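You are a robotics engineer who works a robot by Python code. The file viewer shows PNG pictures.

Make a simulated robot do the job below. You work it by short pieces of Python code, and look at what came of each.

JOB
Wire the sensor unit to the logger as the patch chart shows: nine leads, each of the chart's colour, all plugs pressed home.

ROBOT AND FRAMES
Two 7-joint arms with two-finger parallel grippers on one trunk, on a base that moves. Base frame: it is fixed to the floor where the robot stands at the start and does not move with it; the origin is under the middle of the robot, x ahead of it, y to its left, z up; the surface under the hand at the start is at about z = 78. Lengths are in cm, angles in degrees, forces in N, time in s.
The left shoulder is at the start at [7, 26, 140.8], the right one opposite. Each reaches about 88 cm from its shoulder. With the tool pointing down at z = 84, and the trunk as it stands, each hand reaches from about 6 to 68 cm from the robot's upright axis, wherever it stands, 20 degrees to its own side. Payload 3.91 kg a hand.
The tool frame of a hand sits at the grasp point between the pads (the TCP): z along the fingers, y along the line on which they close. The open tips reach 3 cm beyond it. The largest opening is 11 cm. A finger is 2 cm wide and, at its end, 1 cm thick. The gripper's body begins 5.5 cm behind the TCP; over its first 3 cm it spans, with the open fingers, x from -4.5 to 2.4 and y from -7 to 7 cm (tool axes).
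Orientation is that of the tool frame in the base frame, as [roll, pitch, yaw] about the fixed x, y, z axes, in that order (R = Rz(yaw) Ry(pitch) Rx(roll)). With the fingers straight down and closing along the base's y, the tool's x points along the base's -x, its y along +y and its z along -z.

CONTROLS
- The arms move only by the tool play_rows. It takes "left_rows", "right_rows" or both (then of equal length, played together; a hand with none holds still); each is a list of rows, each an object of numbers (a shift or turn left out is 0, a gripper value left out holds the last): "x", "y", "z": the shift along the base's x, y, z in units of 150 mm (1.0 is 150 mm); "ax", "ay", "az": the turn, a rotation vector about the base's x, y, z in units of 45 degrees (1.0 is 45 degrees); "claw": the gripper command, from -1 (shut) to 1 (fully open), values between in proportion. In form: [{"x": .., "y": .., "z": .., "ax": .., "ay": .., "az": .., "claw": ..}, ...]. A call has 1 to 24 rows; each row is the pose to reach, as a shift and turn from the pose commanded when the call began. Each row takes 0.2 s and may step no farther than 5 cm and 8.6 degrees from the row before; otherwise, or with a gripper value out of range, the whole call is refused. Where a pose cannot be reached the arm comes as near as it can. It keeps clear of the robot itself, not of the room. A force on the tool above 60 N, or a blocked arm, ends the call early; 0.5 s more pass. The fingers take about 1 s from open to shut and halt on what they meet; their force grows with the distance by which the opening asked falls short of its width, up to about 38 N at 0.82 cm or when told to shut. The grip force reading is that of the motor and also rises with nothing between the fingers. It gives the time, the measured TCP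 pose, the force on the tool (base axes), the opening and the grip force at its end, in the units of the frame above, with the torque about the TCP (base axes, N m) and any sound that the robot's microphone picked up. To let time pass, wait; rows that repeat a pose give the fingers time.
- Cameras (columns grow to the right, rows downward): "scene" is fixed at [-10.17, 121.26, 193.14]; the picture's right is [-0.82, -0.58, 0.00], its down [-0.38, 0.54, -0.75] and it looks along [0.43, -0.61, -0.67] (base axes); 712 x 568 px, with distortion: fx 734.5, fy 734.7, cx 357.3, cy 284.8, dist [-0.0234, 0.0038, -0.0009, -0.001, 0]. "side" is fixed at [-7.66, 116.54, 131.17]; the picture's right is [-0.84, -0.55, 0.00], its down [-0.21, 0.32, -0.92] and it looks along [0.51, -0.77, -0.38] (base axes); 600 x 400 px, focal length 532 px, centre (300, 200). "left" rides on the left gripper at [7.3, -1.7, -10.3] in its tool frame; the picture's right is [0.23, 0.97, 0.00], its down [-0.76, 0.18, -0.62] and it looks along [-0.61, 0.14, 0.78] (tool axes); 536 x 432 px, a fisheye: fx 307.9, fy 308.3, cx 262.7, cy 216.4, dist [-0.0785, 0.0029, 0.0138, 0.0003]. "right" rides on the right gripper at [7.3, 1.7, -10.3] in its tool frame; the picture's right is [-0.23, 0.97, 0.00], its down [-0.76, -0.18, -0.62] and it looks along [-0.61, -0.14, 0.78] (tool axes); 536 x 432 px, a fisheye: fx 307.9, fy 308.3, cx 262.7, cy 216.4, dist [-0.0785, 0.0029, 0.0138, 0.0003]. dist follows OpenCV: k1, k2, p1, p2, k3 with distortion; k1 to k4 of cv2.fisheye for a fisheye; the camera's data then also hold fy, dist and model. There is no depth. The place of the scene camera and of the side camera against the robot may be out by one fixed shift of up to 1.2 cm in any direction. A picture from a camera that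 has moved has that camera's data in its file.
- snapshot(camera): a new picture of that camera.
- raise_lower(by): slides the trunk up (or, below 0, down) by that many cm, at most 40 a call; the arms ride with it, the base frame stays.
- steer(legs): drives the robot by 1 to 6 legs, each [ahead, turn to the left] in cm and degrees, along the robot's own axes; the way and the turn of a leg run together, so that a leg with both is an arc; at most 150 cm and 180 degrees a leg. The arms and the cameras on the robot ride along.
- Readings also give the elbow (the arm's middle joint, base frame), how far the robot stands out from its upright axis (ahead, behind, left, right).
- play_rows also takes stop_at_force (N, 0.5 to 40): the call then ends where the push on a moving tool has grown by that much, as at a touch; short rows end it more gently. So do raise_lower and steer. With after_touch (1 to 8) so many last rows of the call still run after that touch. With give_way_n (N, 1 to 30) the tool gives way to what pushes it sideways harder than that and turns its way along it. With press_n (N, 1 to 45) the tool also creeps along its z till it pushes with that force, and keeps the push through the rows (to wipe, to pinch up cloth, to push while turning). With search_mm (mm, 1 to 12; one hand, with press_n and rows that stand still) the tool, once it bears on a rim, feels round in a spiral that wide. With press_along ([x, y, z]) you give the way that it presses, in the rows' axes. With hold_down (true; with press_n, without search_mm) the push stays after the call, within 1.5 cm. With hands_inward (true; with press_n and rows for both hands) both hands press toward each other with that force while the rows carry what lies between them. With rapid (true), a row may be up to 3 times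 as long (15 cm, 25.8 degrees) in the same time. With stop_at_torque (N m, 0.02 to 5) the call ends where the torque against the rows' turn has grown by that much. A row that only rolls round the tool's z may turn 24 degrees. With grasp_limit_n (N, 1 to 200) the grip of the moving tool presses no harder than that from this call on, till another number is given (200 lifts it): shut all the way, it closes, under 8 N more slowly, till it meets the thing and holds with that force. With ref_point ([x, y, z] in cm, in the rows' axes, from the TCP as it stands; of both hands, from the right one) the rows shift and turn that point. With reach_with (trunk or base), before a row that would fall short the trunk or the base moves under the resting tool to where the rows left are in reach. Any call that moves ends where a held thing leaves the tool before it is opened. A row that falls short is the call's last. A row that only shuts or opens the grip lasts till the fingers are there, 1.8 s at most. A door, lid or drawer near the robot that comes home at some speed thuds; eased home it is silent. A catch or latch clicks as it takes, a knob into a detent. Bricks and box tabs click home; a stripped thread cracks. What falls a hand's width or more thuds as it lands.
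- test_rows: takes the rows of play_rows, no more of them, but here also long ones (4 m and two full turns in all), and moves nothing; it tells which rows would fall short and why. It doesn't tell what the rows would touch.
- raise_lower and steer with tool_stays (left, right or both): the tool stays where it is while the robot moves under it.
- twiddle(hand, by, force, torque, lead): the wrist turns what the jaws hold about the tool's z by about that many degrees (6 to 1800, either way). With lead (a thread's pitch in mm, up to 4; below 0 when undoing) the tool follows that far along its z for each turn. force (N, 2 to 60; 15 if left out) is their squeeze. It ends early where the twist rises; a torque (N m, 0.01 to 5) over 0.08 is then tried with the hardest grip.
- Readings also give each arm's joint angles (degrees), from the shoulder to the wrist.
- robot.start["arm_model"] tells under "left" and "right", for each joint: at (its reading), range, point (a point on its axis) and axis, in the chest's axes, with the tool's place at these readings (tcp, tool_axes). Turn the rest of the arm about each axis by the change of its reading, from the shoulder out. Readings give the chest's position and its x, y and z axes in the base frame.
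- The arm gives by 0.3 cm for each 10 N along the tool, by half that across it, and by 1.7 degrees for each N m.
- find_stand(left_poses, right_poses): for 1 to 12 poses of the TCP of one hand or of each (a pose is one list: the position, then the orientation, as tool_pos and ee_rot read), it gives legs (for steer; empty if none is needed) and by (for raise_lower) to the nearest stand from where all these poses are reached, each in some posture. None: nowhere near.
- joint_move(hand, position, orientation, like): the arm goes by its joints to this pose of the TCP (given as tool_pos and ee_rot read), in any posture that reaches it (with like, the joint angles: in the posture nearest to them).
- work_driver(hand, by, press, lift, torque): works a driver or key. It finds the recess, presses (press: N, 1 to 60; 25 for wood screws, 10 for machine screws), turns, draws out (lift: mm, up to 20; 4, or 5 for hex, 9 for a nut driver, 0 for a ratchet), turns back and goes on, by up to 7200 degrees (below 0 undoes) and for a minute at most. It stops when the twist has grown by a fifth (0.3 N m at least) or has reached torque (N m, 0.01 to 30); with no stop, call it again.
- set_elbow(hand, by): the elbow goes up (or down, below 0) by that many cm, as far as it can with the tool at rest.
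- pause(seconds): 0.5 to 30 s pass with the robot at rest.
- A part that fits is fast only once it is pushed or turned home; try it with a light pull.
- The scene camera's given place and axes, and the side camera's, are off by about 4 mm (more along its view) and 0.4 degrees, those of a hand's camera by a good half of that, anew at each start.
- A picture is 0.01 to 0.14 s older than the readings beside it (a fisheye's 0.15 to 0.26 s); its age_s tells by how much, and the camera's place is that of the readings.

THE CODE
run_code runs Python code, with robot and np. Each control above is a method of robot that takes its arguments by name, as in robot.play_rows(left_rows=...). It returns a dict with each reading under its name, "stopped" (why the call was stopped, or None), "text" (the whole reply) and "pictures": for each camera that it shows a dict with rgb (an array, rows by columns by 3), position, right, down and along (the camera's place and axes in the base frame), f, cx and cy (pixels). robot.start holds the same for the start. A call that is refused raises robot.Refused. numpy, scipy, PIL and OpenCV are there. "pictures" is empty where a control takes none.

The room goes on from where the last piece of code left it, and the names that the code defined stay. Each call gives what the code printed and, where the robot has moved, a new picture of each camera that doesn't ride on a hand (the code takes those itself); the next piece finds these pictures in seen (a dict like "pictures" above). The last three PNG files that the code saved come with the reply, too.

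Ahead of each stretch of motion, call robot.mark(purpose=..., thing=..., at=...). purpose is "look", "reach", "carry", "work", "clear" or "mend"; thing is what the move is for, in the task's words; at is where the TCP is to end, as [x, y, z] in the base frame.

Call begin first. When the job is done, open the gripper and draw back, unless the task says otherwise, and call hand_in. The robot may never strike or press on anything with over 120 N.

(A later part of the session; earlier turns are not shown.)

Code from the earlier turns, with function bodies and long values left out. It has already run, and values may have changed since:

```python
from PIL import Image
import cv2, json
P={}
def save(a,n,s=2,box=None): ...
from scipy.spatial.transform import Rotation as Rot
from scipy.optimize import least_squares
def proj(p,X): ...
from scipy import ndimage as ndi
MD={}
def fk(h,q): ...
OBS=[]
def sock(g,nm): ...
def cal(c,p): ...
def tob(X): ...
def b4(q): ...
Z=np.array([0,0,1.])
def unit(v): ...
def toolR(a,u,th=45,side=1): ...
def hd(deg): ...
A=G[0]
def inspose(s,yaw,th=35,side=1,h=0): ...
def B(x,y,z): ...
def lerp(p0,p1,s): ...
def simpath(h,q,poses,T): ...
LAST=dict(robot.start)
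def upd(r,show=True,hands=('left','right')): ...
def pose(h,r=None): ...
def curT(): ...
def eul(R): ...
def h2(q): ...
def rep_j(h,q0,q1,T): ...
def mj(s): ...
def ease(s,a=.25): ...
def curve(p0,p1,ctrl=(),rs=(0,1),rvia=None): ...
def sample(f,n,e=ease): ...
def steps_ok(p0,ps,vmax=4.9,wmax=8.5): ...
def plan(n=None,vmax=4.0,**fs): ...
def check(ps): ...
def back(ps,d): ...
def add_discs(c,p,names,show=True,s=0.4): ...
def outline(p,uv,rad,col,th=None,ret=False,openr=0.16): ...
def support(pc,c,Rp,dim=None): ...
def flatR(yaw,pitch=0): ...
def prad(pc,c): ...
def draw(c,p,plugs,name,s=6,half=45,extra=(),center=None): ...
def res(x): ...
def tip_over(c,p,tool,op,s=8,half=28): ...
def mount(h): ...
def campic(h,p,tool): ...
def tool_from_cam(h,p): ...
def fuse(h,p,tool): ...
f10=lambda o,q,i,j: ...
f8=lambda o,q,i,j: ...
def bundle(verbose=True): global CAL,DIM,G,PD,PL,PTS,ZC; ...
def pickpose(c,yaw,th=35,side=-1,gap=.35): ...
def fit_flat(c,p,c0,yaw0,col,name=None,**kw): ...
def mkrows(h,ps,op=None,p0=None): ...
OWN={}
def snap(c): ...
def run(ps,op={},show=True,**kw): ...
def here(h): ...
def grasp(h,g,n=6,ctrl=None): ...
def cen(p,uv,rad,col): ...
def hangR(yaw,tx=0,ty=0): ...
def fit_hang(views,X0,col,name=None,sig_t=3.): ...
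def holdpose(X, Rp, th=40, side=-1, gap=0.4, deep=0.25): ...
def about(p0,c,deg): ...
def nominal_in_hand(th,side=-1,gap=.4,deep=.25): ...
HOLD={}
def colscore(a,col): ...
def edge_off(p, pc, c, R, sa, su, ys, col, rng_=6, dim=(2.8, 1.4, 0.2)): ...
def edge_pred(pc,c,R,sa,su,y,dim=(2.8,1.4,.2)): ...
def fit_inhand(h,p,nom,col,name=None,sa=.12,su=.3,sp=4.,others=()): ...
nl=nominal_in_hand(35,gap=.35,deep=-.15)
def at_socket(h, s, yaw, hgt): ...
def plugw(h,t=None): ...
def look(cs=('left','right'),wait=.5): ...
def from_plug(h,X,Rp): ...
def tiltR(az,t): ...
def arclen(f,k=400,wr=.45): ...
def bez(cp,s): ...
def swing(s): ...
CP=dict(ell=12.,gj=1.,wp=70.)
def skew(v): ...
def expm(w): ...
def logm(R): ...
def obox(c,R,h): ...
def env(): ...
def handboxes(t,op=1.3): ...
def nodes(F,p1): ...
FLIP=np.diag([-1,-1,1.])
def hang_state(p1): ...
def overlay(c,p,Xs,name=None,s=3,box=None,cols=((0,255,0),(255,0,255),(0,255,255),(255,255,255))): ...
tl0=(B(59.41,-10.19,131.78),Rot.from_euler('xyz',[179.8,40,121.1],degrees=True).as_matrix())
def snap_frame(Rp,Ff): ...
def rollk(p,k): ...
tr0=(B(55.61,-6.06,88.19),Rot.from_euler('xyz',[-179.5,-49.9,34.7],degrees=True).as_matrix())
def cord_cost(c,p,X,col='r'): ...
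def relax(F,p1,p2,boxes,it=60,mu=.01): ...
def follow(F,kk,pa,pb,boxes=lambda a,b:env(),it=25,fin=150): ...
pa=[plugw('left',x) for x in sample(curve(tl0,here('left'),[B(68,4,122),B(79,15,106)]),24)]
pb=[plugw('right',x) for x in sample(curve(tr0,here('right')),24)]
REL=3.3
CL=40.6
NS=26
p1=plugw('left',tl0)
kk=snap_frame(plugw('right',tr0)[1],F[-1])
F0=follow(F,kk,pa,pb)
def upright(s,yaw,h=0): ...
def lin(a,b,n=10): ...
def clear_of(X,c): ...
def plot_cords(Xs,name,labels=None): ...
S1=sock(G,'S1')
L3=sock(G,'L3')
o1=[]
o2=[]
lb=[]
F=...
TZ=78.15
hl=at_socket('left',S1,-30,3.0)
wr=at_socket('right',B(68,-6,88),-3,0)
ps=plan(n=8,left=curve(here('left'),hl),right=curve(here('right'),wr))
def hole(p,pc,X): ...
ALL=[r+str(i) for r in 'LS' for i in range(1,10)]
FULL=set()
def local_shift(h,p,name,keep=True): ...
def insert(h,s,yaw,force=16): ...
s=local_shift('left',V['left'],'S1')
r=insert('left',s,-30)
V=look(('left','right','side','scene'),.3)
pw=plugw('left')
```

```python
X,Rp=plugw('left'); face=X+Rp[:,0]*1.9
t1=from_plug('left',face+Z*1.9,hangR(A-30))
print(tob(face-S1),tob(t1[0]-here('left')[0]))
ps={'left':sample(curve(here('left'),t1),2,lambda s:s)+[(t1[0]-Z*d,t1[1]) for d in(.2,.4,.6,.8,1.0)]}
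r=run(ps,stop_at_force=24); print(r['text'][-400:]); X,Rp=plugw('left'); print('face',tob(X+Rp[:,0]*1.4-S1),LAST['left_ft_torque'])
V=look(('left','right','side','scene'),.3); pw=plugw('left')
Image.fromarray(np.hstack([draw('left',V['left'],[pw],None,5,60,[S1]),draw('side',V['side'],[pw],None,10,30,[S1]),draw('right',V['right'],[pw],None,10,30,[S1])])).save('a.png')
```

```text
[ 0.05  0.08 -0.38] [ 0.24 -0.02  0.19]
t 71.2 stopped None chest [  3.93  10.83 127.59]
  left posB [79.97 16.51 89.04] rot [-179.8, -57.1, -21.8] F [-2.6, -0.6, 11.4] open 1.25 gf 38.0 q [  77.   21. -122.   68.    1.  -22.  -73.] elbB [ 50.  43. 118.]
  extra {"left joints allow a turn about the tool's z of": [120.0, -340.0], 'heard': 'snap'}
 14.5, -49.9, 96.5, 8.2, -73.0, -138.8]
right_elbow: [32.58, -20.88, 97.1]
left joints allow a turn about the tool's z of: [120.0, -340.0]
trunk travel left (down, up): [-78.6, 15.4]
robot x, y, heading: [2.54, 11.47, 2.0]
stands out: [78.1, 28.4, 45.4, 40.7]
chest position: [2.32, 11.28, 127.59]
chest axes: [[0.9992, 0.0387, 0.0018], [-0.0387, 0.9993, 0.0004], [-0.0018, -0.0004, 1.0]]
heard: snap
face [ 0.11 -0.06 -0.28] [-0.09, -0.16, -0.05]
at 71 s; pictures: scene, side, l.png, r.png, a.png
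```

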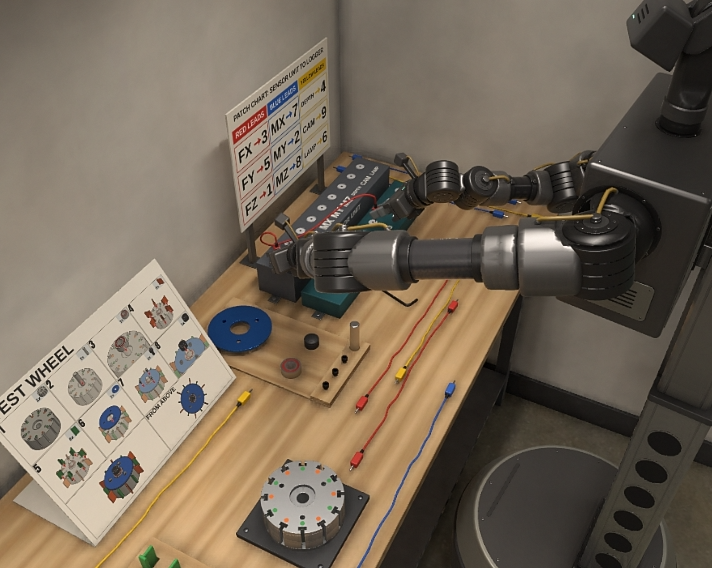

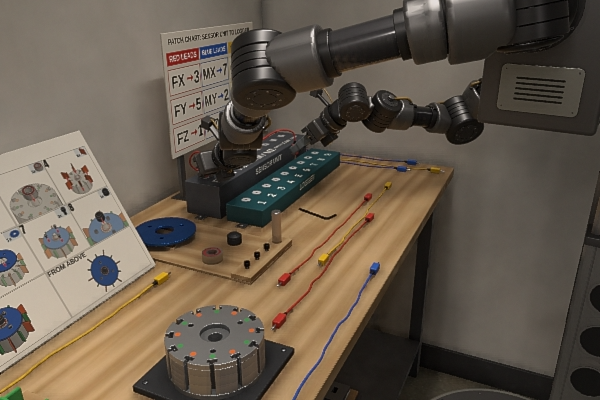

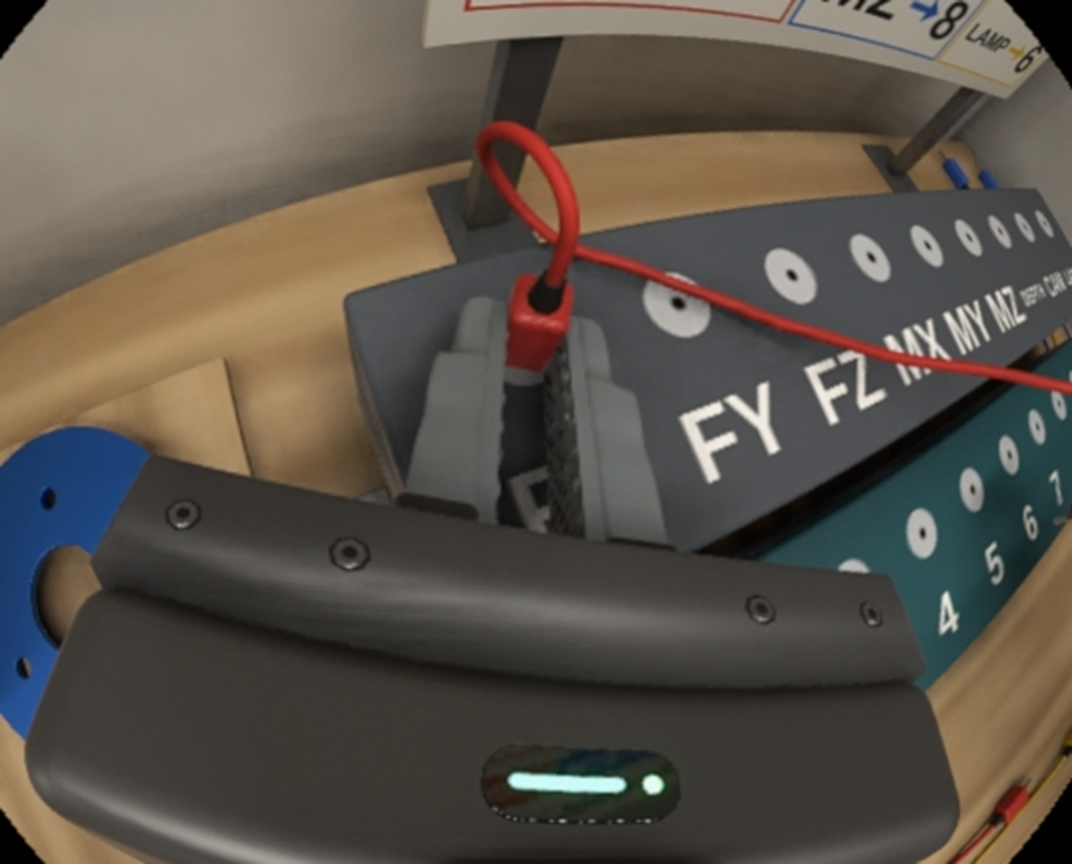

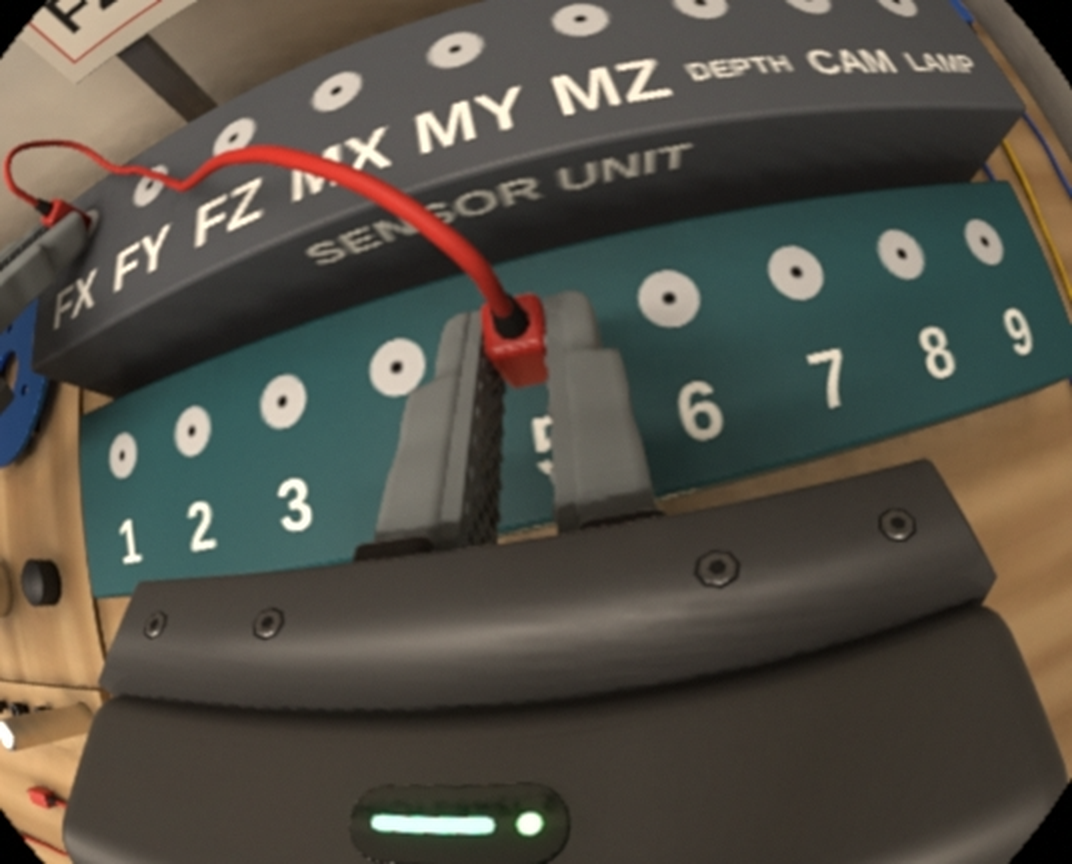

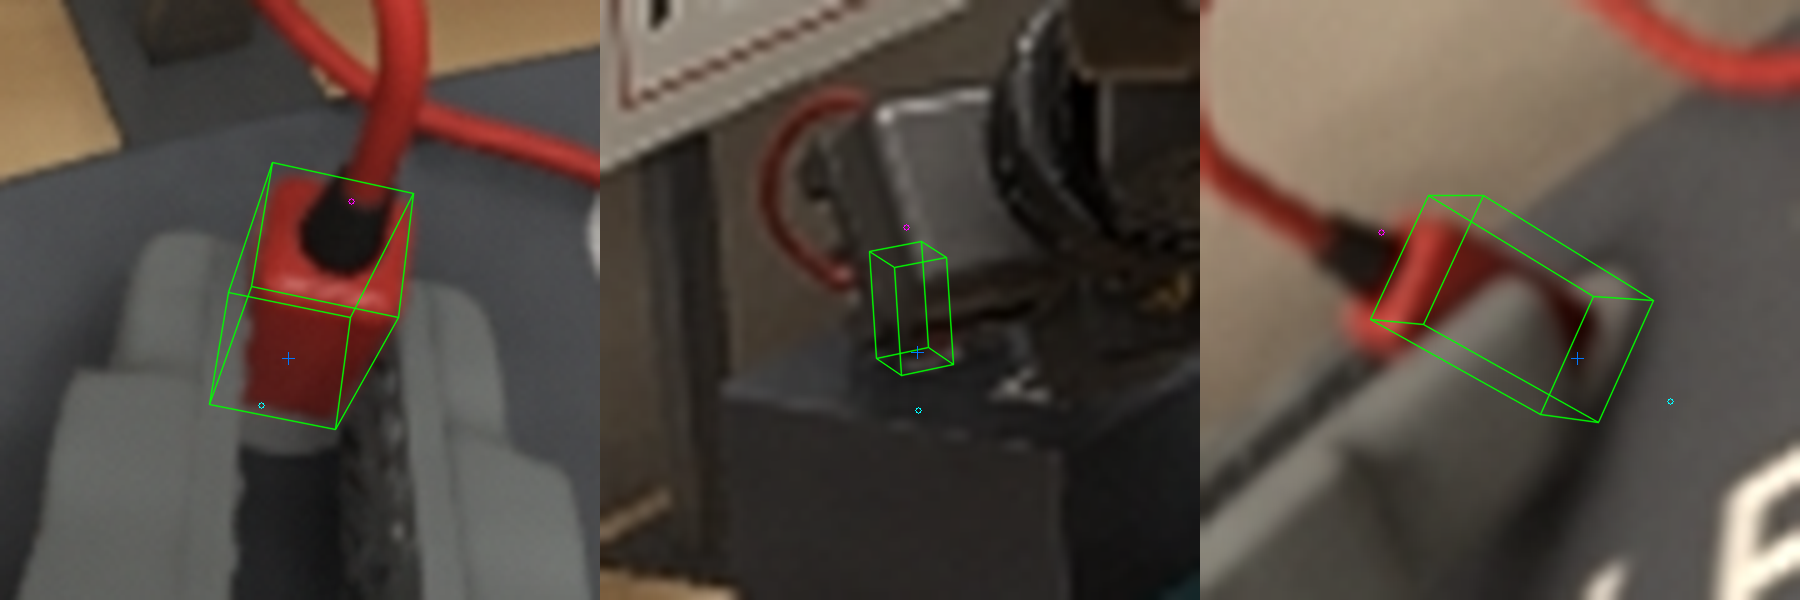

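```python
def rel(h,dzs,**kw):
    r=robot.play_rows(**{h+'_rows':[{'z':float(d/15)} for d in dzs]},**kw); OWN.clear(); return upd(r,False)
z0=pose('left')[0][2]
r=rel('left',[.4,.75,.75,.75]); print(r.get('left_mean force'),r['left_contact_force'],'rose',pose('left')[0][2]-z0,r.get('heard'),r['left_ee_rot'])
```

```text
[-1.77, -1.76, 0.63] [-1.4, -2.0, -1.3] rose 0.04999999999999716 None [-179.6, -56.2, -22.1]
at 72 s; pictures: scene, side
```

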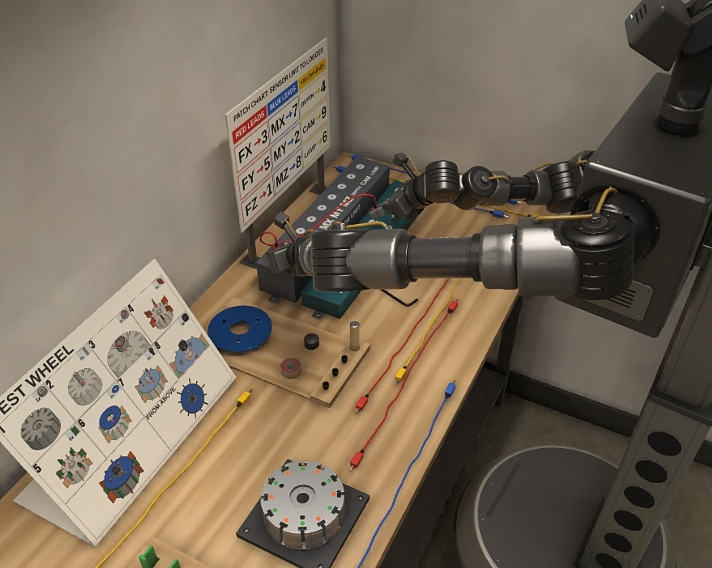

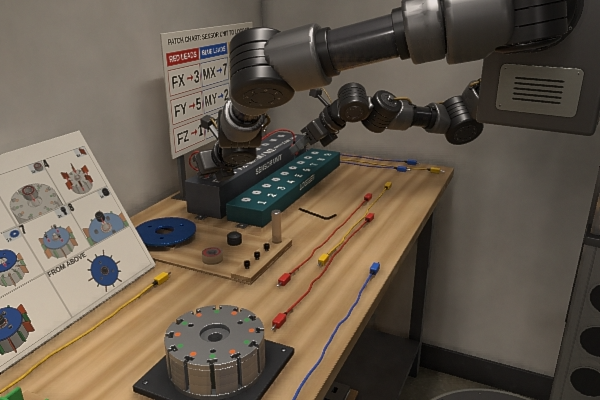

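```python
r=rel('left',[.17,.17,.17]); print(r.get('left_mean force'),r['left_contact_force'],'rose',pose('left')[0][2]-z0,r.get('heard'))
FULL.add('S1')
p0=here('left'); wl=(B(56,32,101),toolR(hd(A-90),Z,35,-1))
f=curve(p0,wl,[back(p0,9)[0]+Z*1.5,B(64,28,103)],rs=(.2,1))
ps={'left':[p0,p0]+sample(arclen(f),19,lambda s:ease(s,.2))}; print(steps_ok(p0,ps['left'])); check(ps)
for t in ps['left'][::2]: print(tob(t[0]).round(1),tob(t[1][:,2]),'cam',tob(t[0]+t[1]@np.array([7.3,-1.7,-10.3])).round(0))
```

```text
[-0.69, -1.38, -3.99] [-0.3, -1.9, -3.9] rose -0.010000000000005116 None
False
sim left 21 q [ 86.  59. -94. 110. -54.  14.  60.] err 0.0 marg 25 elb [ 39.  64. 126.] minY 24 minZ 118
test: every row is in reach
[79.9 16.6 89. ] [ 0.72 -0.41 -0.56] cam [ 77.  20. 101.]
[79.7 16.7 89.2] [ 0.72 -0.41 -0.56] cam [ 77.  20. 101.]
[76.3 18.8 92.5] [ 0.72 -0.41 -0.56] cam [ 73.  23. 104.]
[72.6 21.3 95.5] [ 0.67 -0.35 -0.65] cam [ 71.  26. 107.]
[69.9 23.2 97.4] [ 0.58 -0.3  -0.75] cam [ 70.  29. 109.]
[67.5 24.9 98.8] [ 0.46 -0.29 -0.84] cam [ 68.  32. 109.]
[65.1 26.5 99.9] [ 0.33 -0.31 -0.89] cam [ 66.  36. 109.]
[ 62.6  28.2 100.8] [ 0.19 -0.38 -0.91] cam [ 63.  39. 108.]
[ 59.8  29.9 101.3] [ 0.08 -0.47 -0.88] cam [ 60.  41. 107.]
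[ 56.9  31.5 101.2] [ 0.01 -0.55 -0.83] cam [ 56.  43. 106.]
[ 56.  32. 101.] [ 0.   -0.57 -0.82] cam [ 54.  44. 105.]
at 73 s; pictures: scene, side
```

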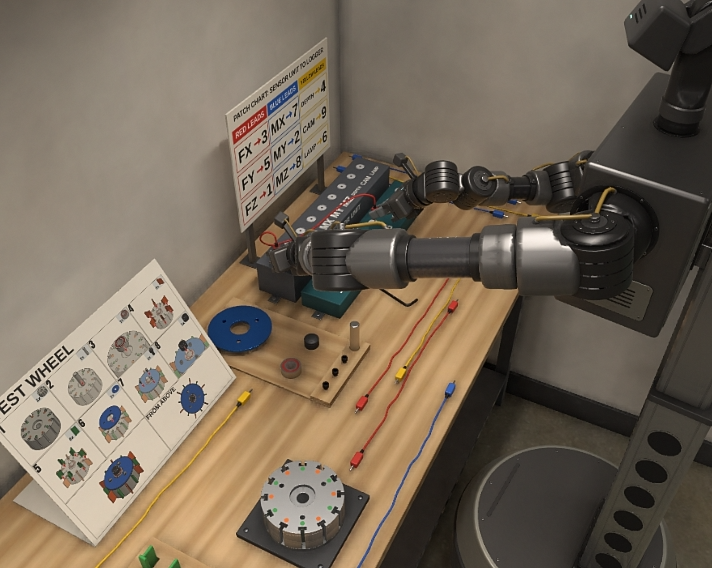

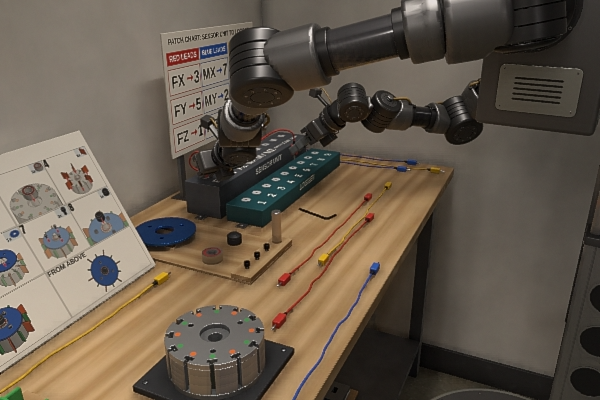

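```python
def delay(f,a,b=1): return lambda s:f(mj(float(np.clip((s-a)/(b-a),0,1))))
wl=(B(54,30,100),toolR(hd(A-105),Z,35,-1))
f=curve(p0,wl,[back(p0,9)[0]+Z*1.5,B(64,28,103)],rs=(.15,1))
n=22; hr=at_socket('right',L3,5,3.0); fr=curve(here('right'),hr,[hr[0]+Z*3])
ps={'left':[p0]+sample(arclen(f,wr=.7),n,lambda s:ease(s,.2)),'right':[here('right')]+sample(delay(fr,.35),n,lambda s:s)}
if steps_ok(p0,ps['left']) and check(ps):
    robot.mark(purpose='clear',thing='red plug in FX',at=wl[0].tolist())
    run(ps,{'left':[2.7]*6+list(np.linspace(2.7,3.2,n-5))})
    V=look(('left','right','side','scene'),1); save(V['side']['rgb'],'a.png',5,(170,70,420,240))
```

```text
sim left 23 q [ 85.  54. -94. 108. -58.  20.  48.] err 0.0 marg 23 elb [ 41.  62. 126.] minY 24 minZ 118
sim right 23 q [  37.    4.  -56.   81.    7.  -64. -139.] err 0.0 marg 27 elb [ 32. -18.  98.] minY -25 minZ 97
test: every row is in reach
t 78.9 stopped None chest [  4.19  10.81 127.44]
  left posB [ 54.16  30.07 100.2 ] rot [-179.6, 34.8, 83.8] F [-0.1, 0.2, -0.8] open 3.12 gf 0.0 q [ 85.  54. -93. 107. -59.  20.  48.] elbB [ 41.  62. 125.]
  right posB [68.56  4.58 88.82] rot [179.6, -48.9, 13.3] F [-0.7, 0.2, -0.4] open 1.25 gf 38.5 q [  37.    4.  -56.   82.    7.  -65. -138.] elbB [ 32. -18.  98.]
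  extra {"left joints allow a turn about the tool's z of": [220.0, -120.0], "right joints allow a turn about the tool's z of": [70.0, -160.0]}
at 79 s; pictures: scene, side, l.png, r.png, a.png
```

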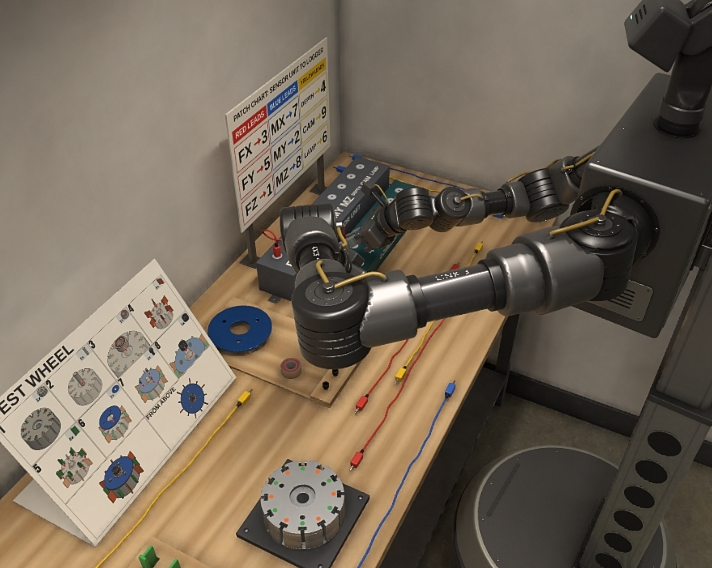

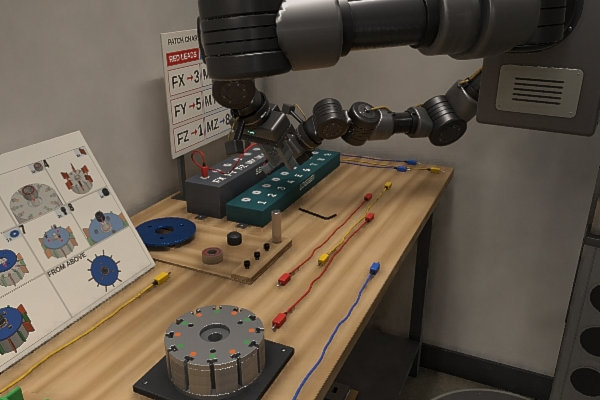

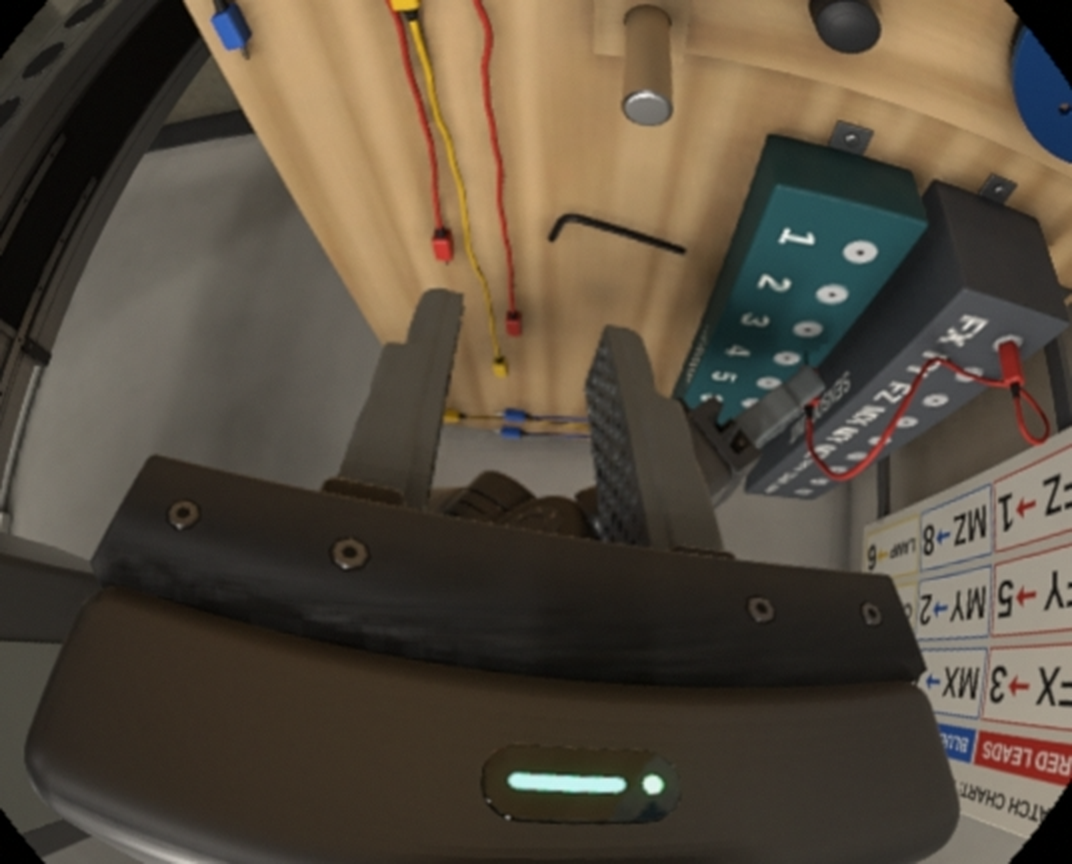

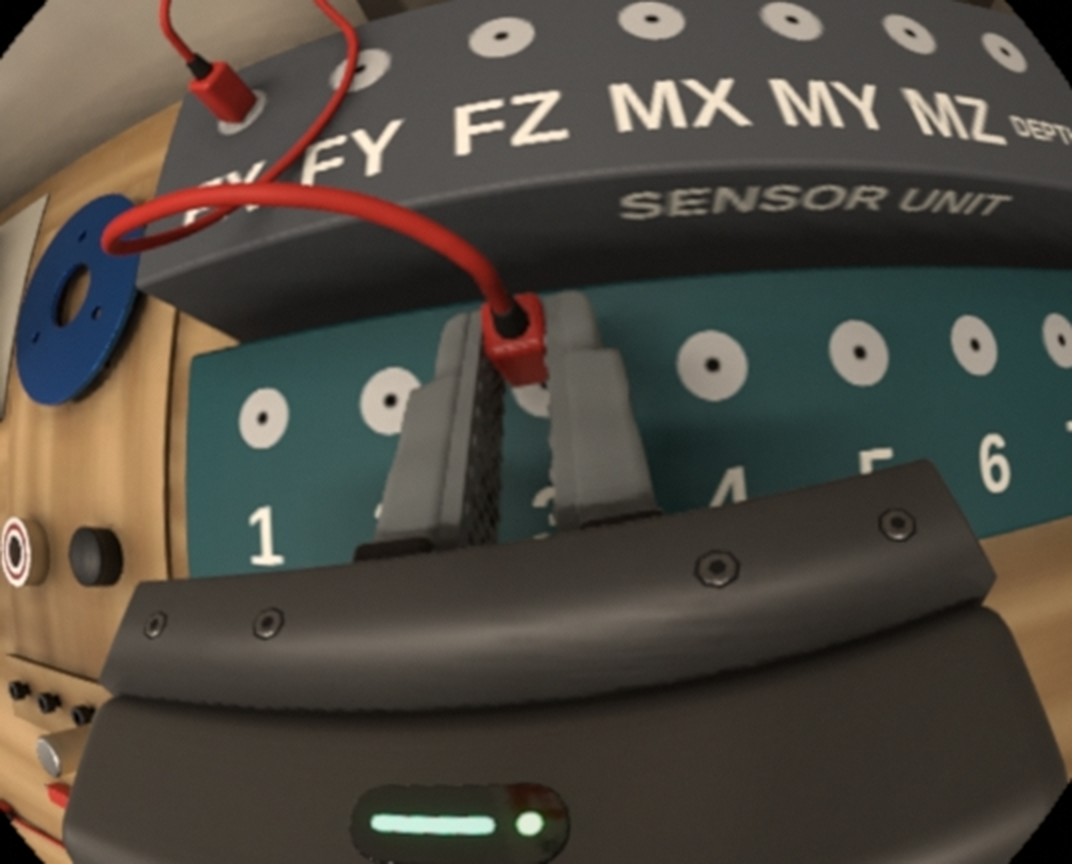

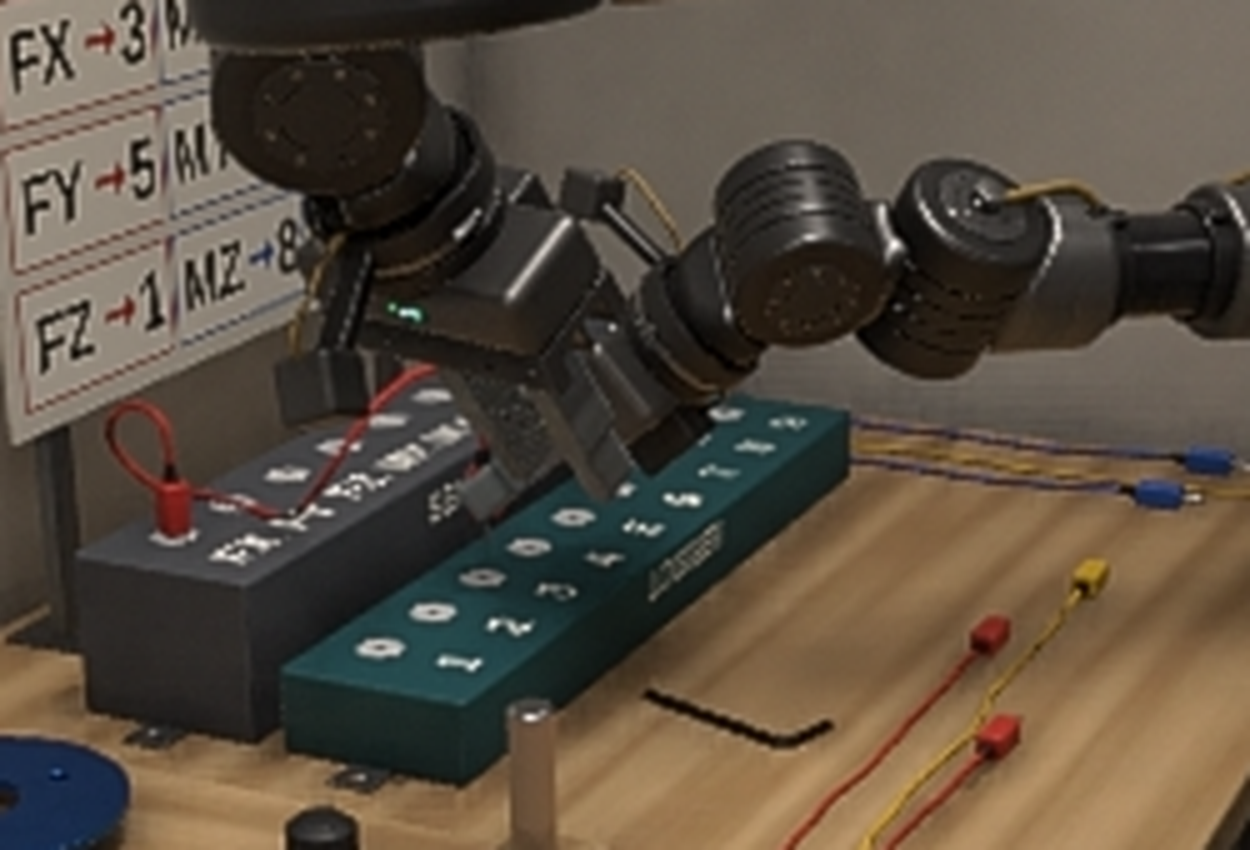

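```python
def facez(h,s):
    X,Rp=plugw(h); return tob(X+Rp[:,0]*1.4-s)
def lower(h,s,yaw,stop=5,to=-.45):
    t=at_socket(h,s,yaw,1.9); ps=sample(curve(here(h),t),2,lambda s:s)+[at_socket(h,s,yaw,z) for z in np.linspace(1.9,to,6)[1:]]
    r=run({h:ps},show=False,stop_at_force=stop); print('lower: face',facez(h,s),'F',r[h+'_contact_force'],'heard',r.get('heard'),'|',r['stopped']); return r
HOLD['right']=fit_inhand('right',V['right'],nominal_in_hand(40),'r','a.png'); s=local_shift('right',V['right'],'L3'); local_shift('left',V['left'],'L3')
draw('left',V['left'],[plugw('right')],'b.png',10,30,[L3])
robot.mark(purpose='work',thing='red plug into logger 3',at=at_socket('right',s,5,0)[0].tolist())
r=lower('right',s,5)
```

```text
inhand right da,du,pitch [-0.   -0.03  0.33] res px [-0.3  0.3 -0.  -0.1 -0.2 -0.1  0.8] [-1, -1, 1, 1, 1, 1, 1]
local L3 [-0.02  0.03  0.04] [('L1', [-0.1, -0.3]), ('L2', [-0.1, -0.1]), ('L4', [-0.2, -0.1]), ('L5', [-0.1, 0.1]), ('L6', [-0.0, 0.2]), ('S3', [0.4, 0.0]), ('S4', [0.2, 0.1]), ('S5', [0.2, 0.2]), ('S6', [0.1, 0.3]), ('S7', [0.1, 0.3])]
local L3 [ 0.1   0.18 -0.03] [('L1', [-0.2, 0.0]), ('L2', [-0.1, 0.1]), ('L3', [-0.1, 0.1])]
lower: face [ 0.14 -0.06  0.39] F [0.6, -0.9, -0.9] heard None | stopped in row 7 (right hand): the force on the tool changed by as much as was asked; the commanded pose now lies on the row's line, as far along as the tool got
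at 81 s; pictures: scene, side, a.png, b.png
```

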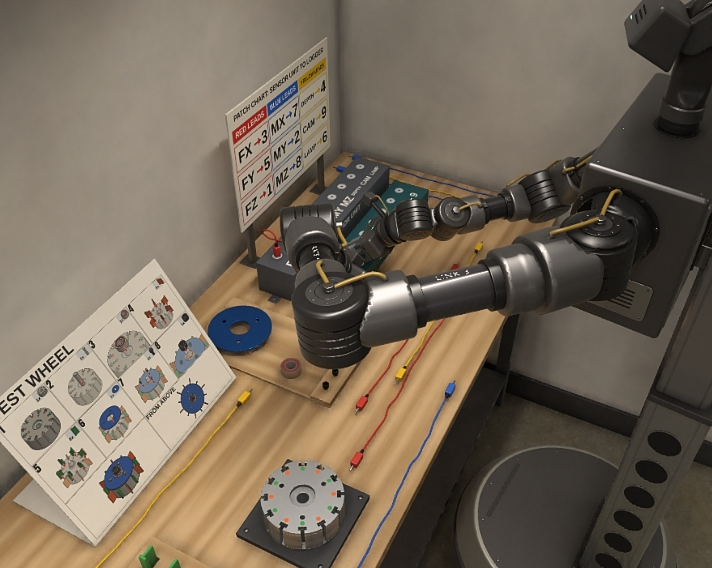

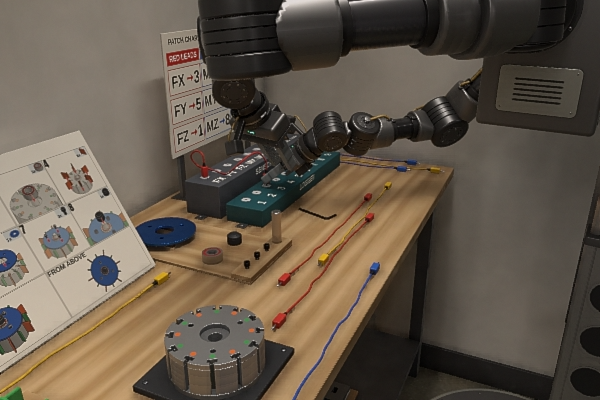

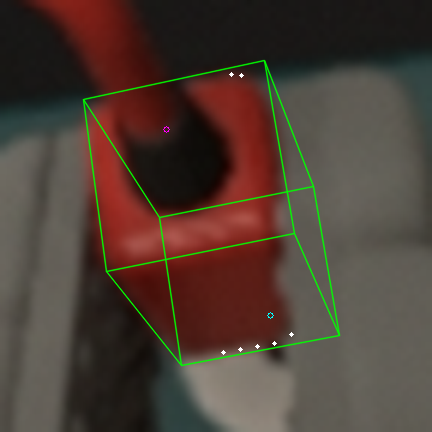

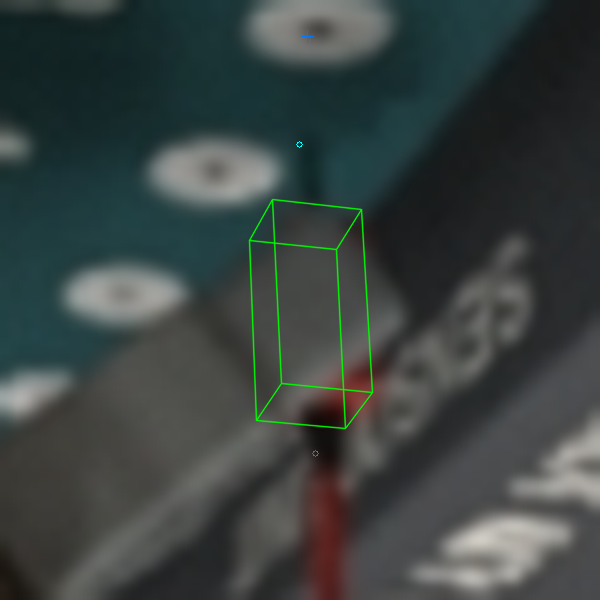

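```python
def press(h,s,extra=.75):
    d=facez(h,s)[2]+extra
    r=rel(h,[-d*.3,-d*.6,-d*.85,-d],stop_at_force=26); print('press: face',facez(h,s),'F',r[h+'_contact_force'],'heard',r.get('heard'),'|',r['stopped']); return r
def pull(h,s,k=17.,want=3.5):
    F=LAST[h+'_contact_force'][2]; d=(F+want)/k
    r=rel(h,[d*.55,d,d,d]); print('pull: face',facez(h,s),'F',r.get(h+'_mean force'),r[h+'_contact_force'],'heard',r.get('heard')); return r
r=press('right',s)
if r.get('heard'): r=pull('right',s)
```

```text
press: face [ 0.08 -0.21 -0.18] F [0.7, -1.8, 8.8] heard snap | None
pull: face [ 0.09 -0.21 -0.17] F [3.3, -0.88, -3.86] [2.5, -1.3, -4.1] heard None
at 83 s; pictures: scene, side
```

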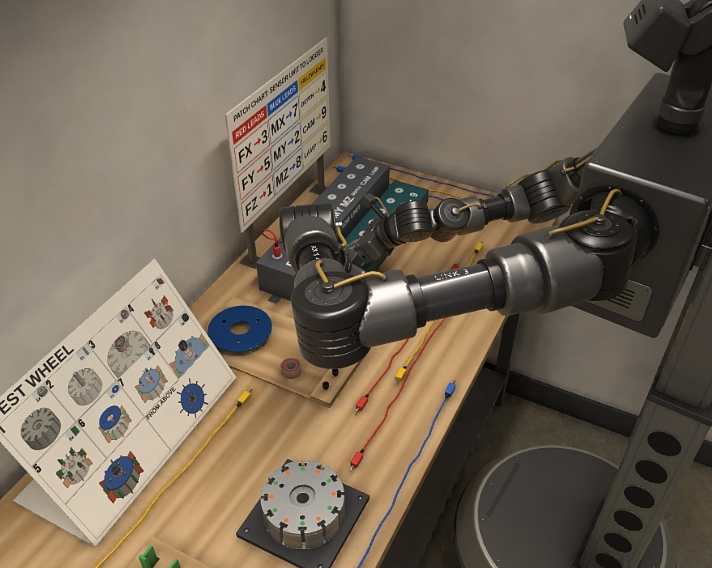

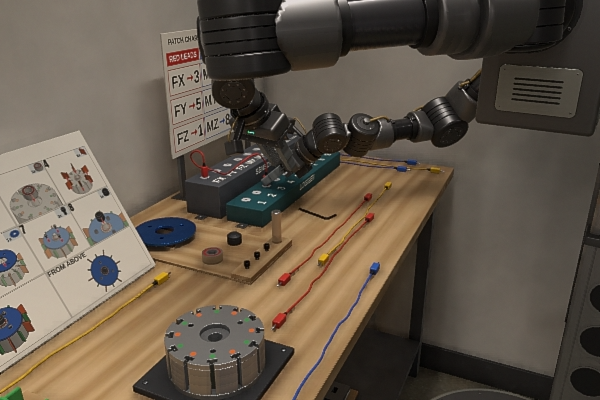

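```python
FULL.add('L3')
def arch(p1,p2,lk):
    # planar arch between two upright plugs, then plug 2 is spun by lk
    d=p2[0]-p1[0]; ph=np.degrees(np.arctan2(d[1],d[0])); ax=np.cross(Z,hd(ph))
    F=np.array([Rot.from_rotvec(ax*np.pi*(i+.5)/NS).as_matrix()@p1[1]@FLIP for i in range(NS)]); R2=Rot.from_rotvec(ax*np.pi).as_matrix()@p1[1]@FLIP
    far=p1[0]+unit(d)*26
    for s in np.linspace(0,1,6): F=relax(F,p1,(far+(p2[0]-far)*s,R2),env(),25)
    for a in np.linspace(0,lk,int(abs(lk)/15)+2)[1:]: F=relax(F,p1,(p2[0],Rot.from_euler('z',a,degrees=True).as_matrix()@R2),env(),30)
    return relax(F,p1,(p2[0],Rot.from_euler('z',lk,degrees=True).as_matrix()@R2),env(),200)
for nm,(a,b) in (('a.png',('L2','S5')),('b.png',('S2','L5')),('c.png',('L8','S6'))):
    p1,p2=upright(sock(G,a),0),upright(sock(G,b),0); lks=(5,45,90,135,180,270,340) if nm!='c.png' else (-5,-45,-90,-135,-180,-270,-340)
    plot_cords([nodes(arch(p1,p2,lk),p1) for lk in lks],nm,lks)
```

```text
at 83 s; pictures: a.png, b.png, c.png
```

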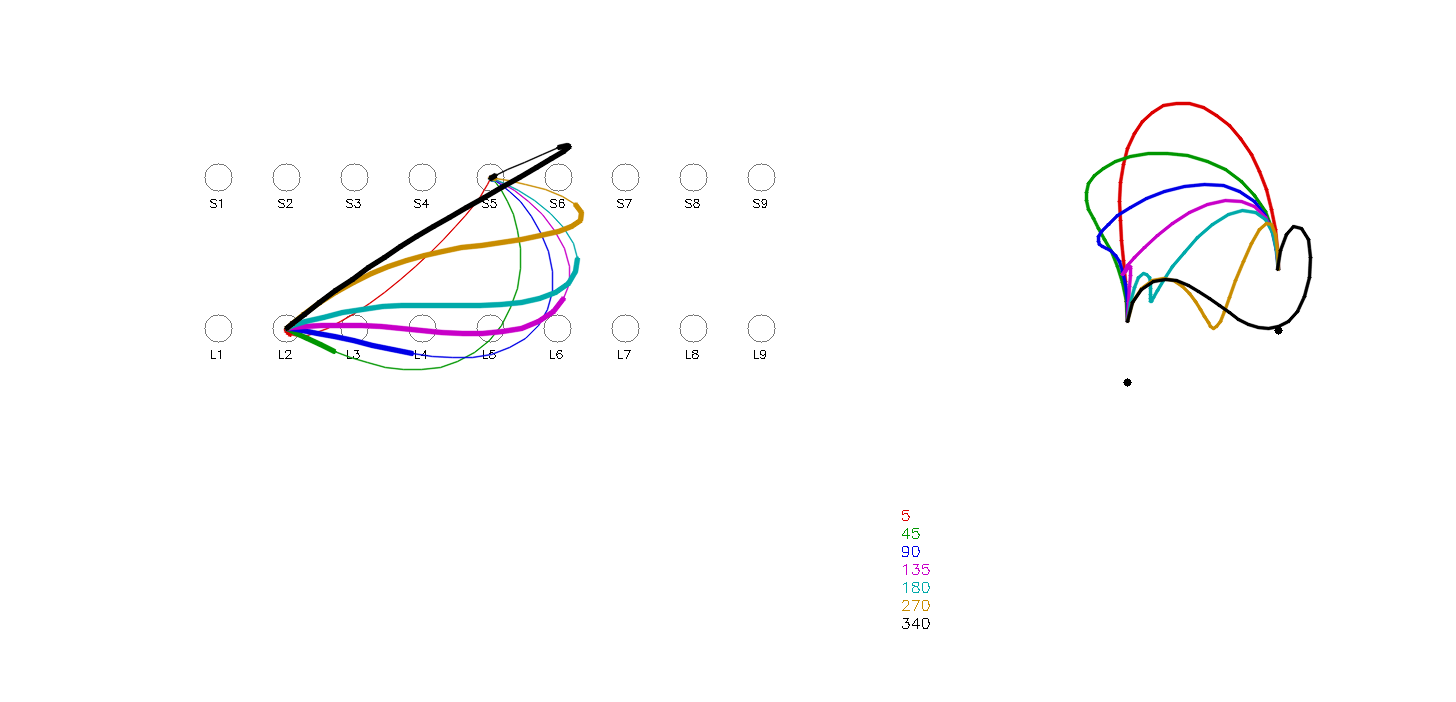

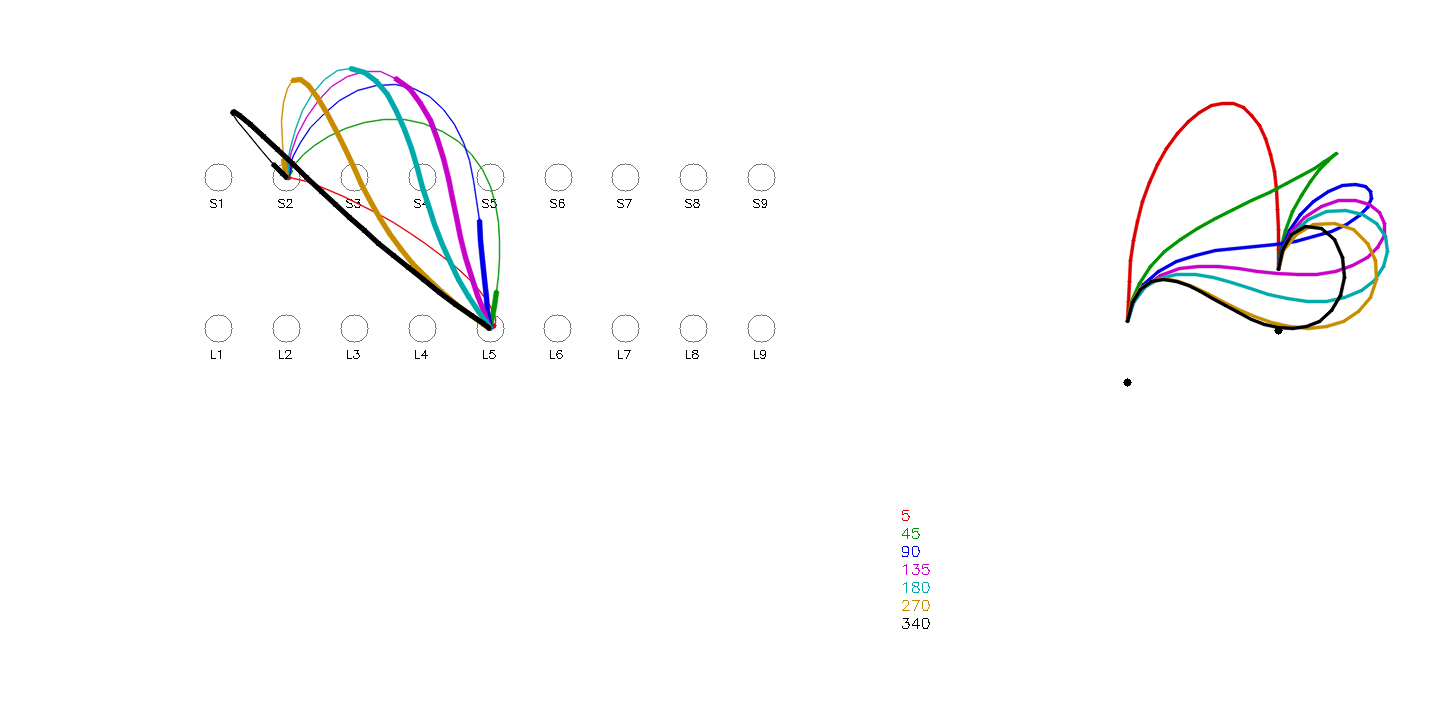

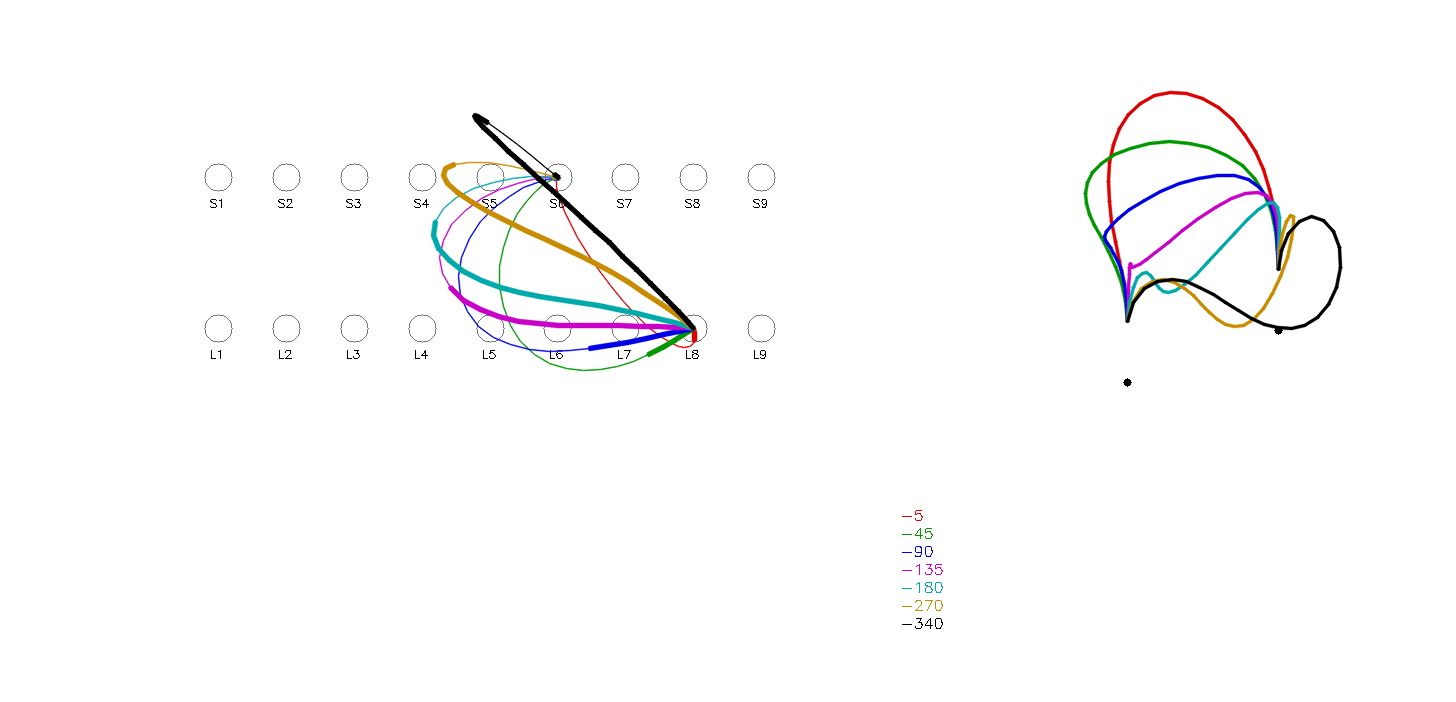

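```python
from scipy.interpolate import CubicSpline
def spheres(h,t,pts):
    sg=1 if h=='left' else -1; loc=np.array([(0,0,1.5,1.9),(0,0,-2,2.4),(0,4,-8,3.6),(0,-4,-8,3.6),(-1,0,-8.5,4),(7.3,-1.7*sg,-10.3,2.6),(0,0,-14,4.2)])
    S_=np.c_[tob(t[0]+loc[:,:3]@t[1].T),loc[:,3]]
    ex=[(*pts[5],5.3),(*pts[4],4.8)]+[(*(pts[4]+(pts[3]-pts[4])*s),4.5) for s in(.33,.66)]+[(*pts[3],6.2)]+[(*(pts[3]+(pts[1]-pts[3])*s),5.5) for s in(.25,.5)]
    return np.vstack([S_,ex])
def check(ps,q0=None,test=True):
    T=curT(); n=len(next(iter(ps.values()))); SP={}; qe={}
    for h in('left','right'):
        q=np.array((q0 or {}).get(h,LAST[h+'_joint angles']),float); rng=MD[h]['rng']
        if h in ps:
            o=simpath(h,q,ps[h],T); SP[h]=[spheres(h,t,x[2]) for t,x in zip(ps[h],o)]; qe[h]=o[-1][0]; al=np.array(SP[h])
            print('sim',h,len(o),'q',o[-1][0].round(0),'err %.1f'%max(x[1] for x in o),'marg %.0f'%min(np.minimum(x[0]-rng[:,0],rng[:,1]-x[0]).min() for x in o),'elb',o[-1][2][3].round(0),'wall %.0f'%((al[...,1]-al[...,3]).min()+46),'chart %.0f'%(91.8-(al[...,0]+al[...,3]).max()),'low %.0f'%(al[:,5:,2]-al[:,5:,3]).min())
        else:
            p,R,pts,_=fk(h,q); SP[h]=[spheres(h,(T[1]@p+T[0],T[1]@R),tob(pts@T[1].T+T[0]))]*n; qe[h]=q
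    gap=[(np.linalg.norm(a[:,None,:3]-b[None,:,:3],axis=2)-a[:,None,3]-b[None,:,3]).min() for a,b in zip(SP['left'],SP['right'])]
    print('arm gap %.1f at row %d'%(min(gap),np.argmin(gap))); check.q=qe
    if not test: return min(gap)>2
    st=all(steps_ok(here(h),ps[h]) for h in ps)
    t=robot.test_rows(**{h+'_rows':mkrows(h,ps[h]) for h in ps})['text']; print('test:',t[:300],'steps',st)
    return t.strip()=='every row is in reach' and st and min(gap)>2
def spline(p0,p1,via,rs=(0,1),rvia=None):
    pts=np.array([p0[0]]+[np.array(v,float) for v in via]+[p1[0]]); d=np.r_[0,np.cumsum(np.linalg.norm(np.diff(pts,axis=0),axis=1))]; cs=CubicSpline(d/d[-1],pts,bc_type='natural')
    g=curve(p0,p1,rs=rs,rvia=rvia); return lambda s:(cs(s),g(s)[1])
def pickpose(c,yaw,th=35,side=-1,gap=.5):
    a=hd(yaw); t=np.radians(th); hz=3*np.cos(t)+np.sin(t)+.1; off=np.cos(t)+3*np.sin(t)+gap-1.4
    return np.array([c[0],c[1],TZ+hz])-off*a, toolR(a,Z,th,side)
def fit_flat(c,p,c0,yaw0,col,name=None,zc=78.87,**kw):
    pc=cal(c,p); x=np.array([c0[0],c0[1],yaw0]); dim=np.array([2.82,1.34,1.33,.3])
    for it in range(2):
        cc=np.array([x[0],x[1],zc]); o=outline(p,proj(pc,cc),prad(pc,cc),col,**kw)
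        s=least_squares(lambda x:np.r_[support(pc,np.array([x[0],x[1],zc]),flatR(x[2]),dim)-o,(x[2]-yaw0)/8],x,loss='soft_l1',f_scale=.6); x=s.x
    cc=np.array([x[0],x[1],zc]); print('flat',tob(cc),'yawB %.1f'%(x[2]-A),'res %.2f'%np.abs(s.fun).mean())
    if name: draw(c,p,[(cc,flatR(x[2]))],name,7,45)
    return cc,x[2]
cc,yw=fit_flat('right',P['right1'],PTS['y1a'],A-90,'y','a.png')
g=pickpose(cc,yw); pre=back(g,6.)
p0=here('right'); wr=inspose(B(58,-21,96),A+12,40,-1)
n=21
ps={'right':[p0]+sample(delay(spline(p0,wr,[back(p0,6)[0]+Z*1,B(59,-7,98)],rs=(.2,1)),0,.7),n,lambda s:s),
    'left':[here('left')]+sample(delay(spline(here('left'),pre,[B(49,8,97)]),.35),n,lambda s:s)}
ok=check(ps)
```

```text
flat [ 45.01 -17.95  78.87] yawB -88.7 res 0.19
sim left 22 q [ 66.  -5. -98.  82. -44. -21.  80.] err 0.0 marg 18 elb [ 47.  26. 112.] wall 30 chart 29 low 88
sim right 22 q [  20.  -23.   39.  123.  -63.  -83. -172.] err 4.3 marg 0 elb [24. -5. 95.] wall 16 chart 20 low 85
arm gap 5.4 at row 21
test: every row is in reach steps False
at 83 s; pictures: scene, side, a.png
```

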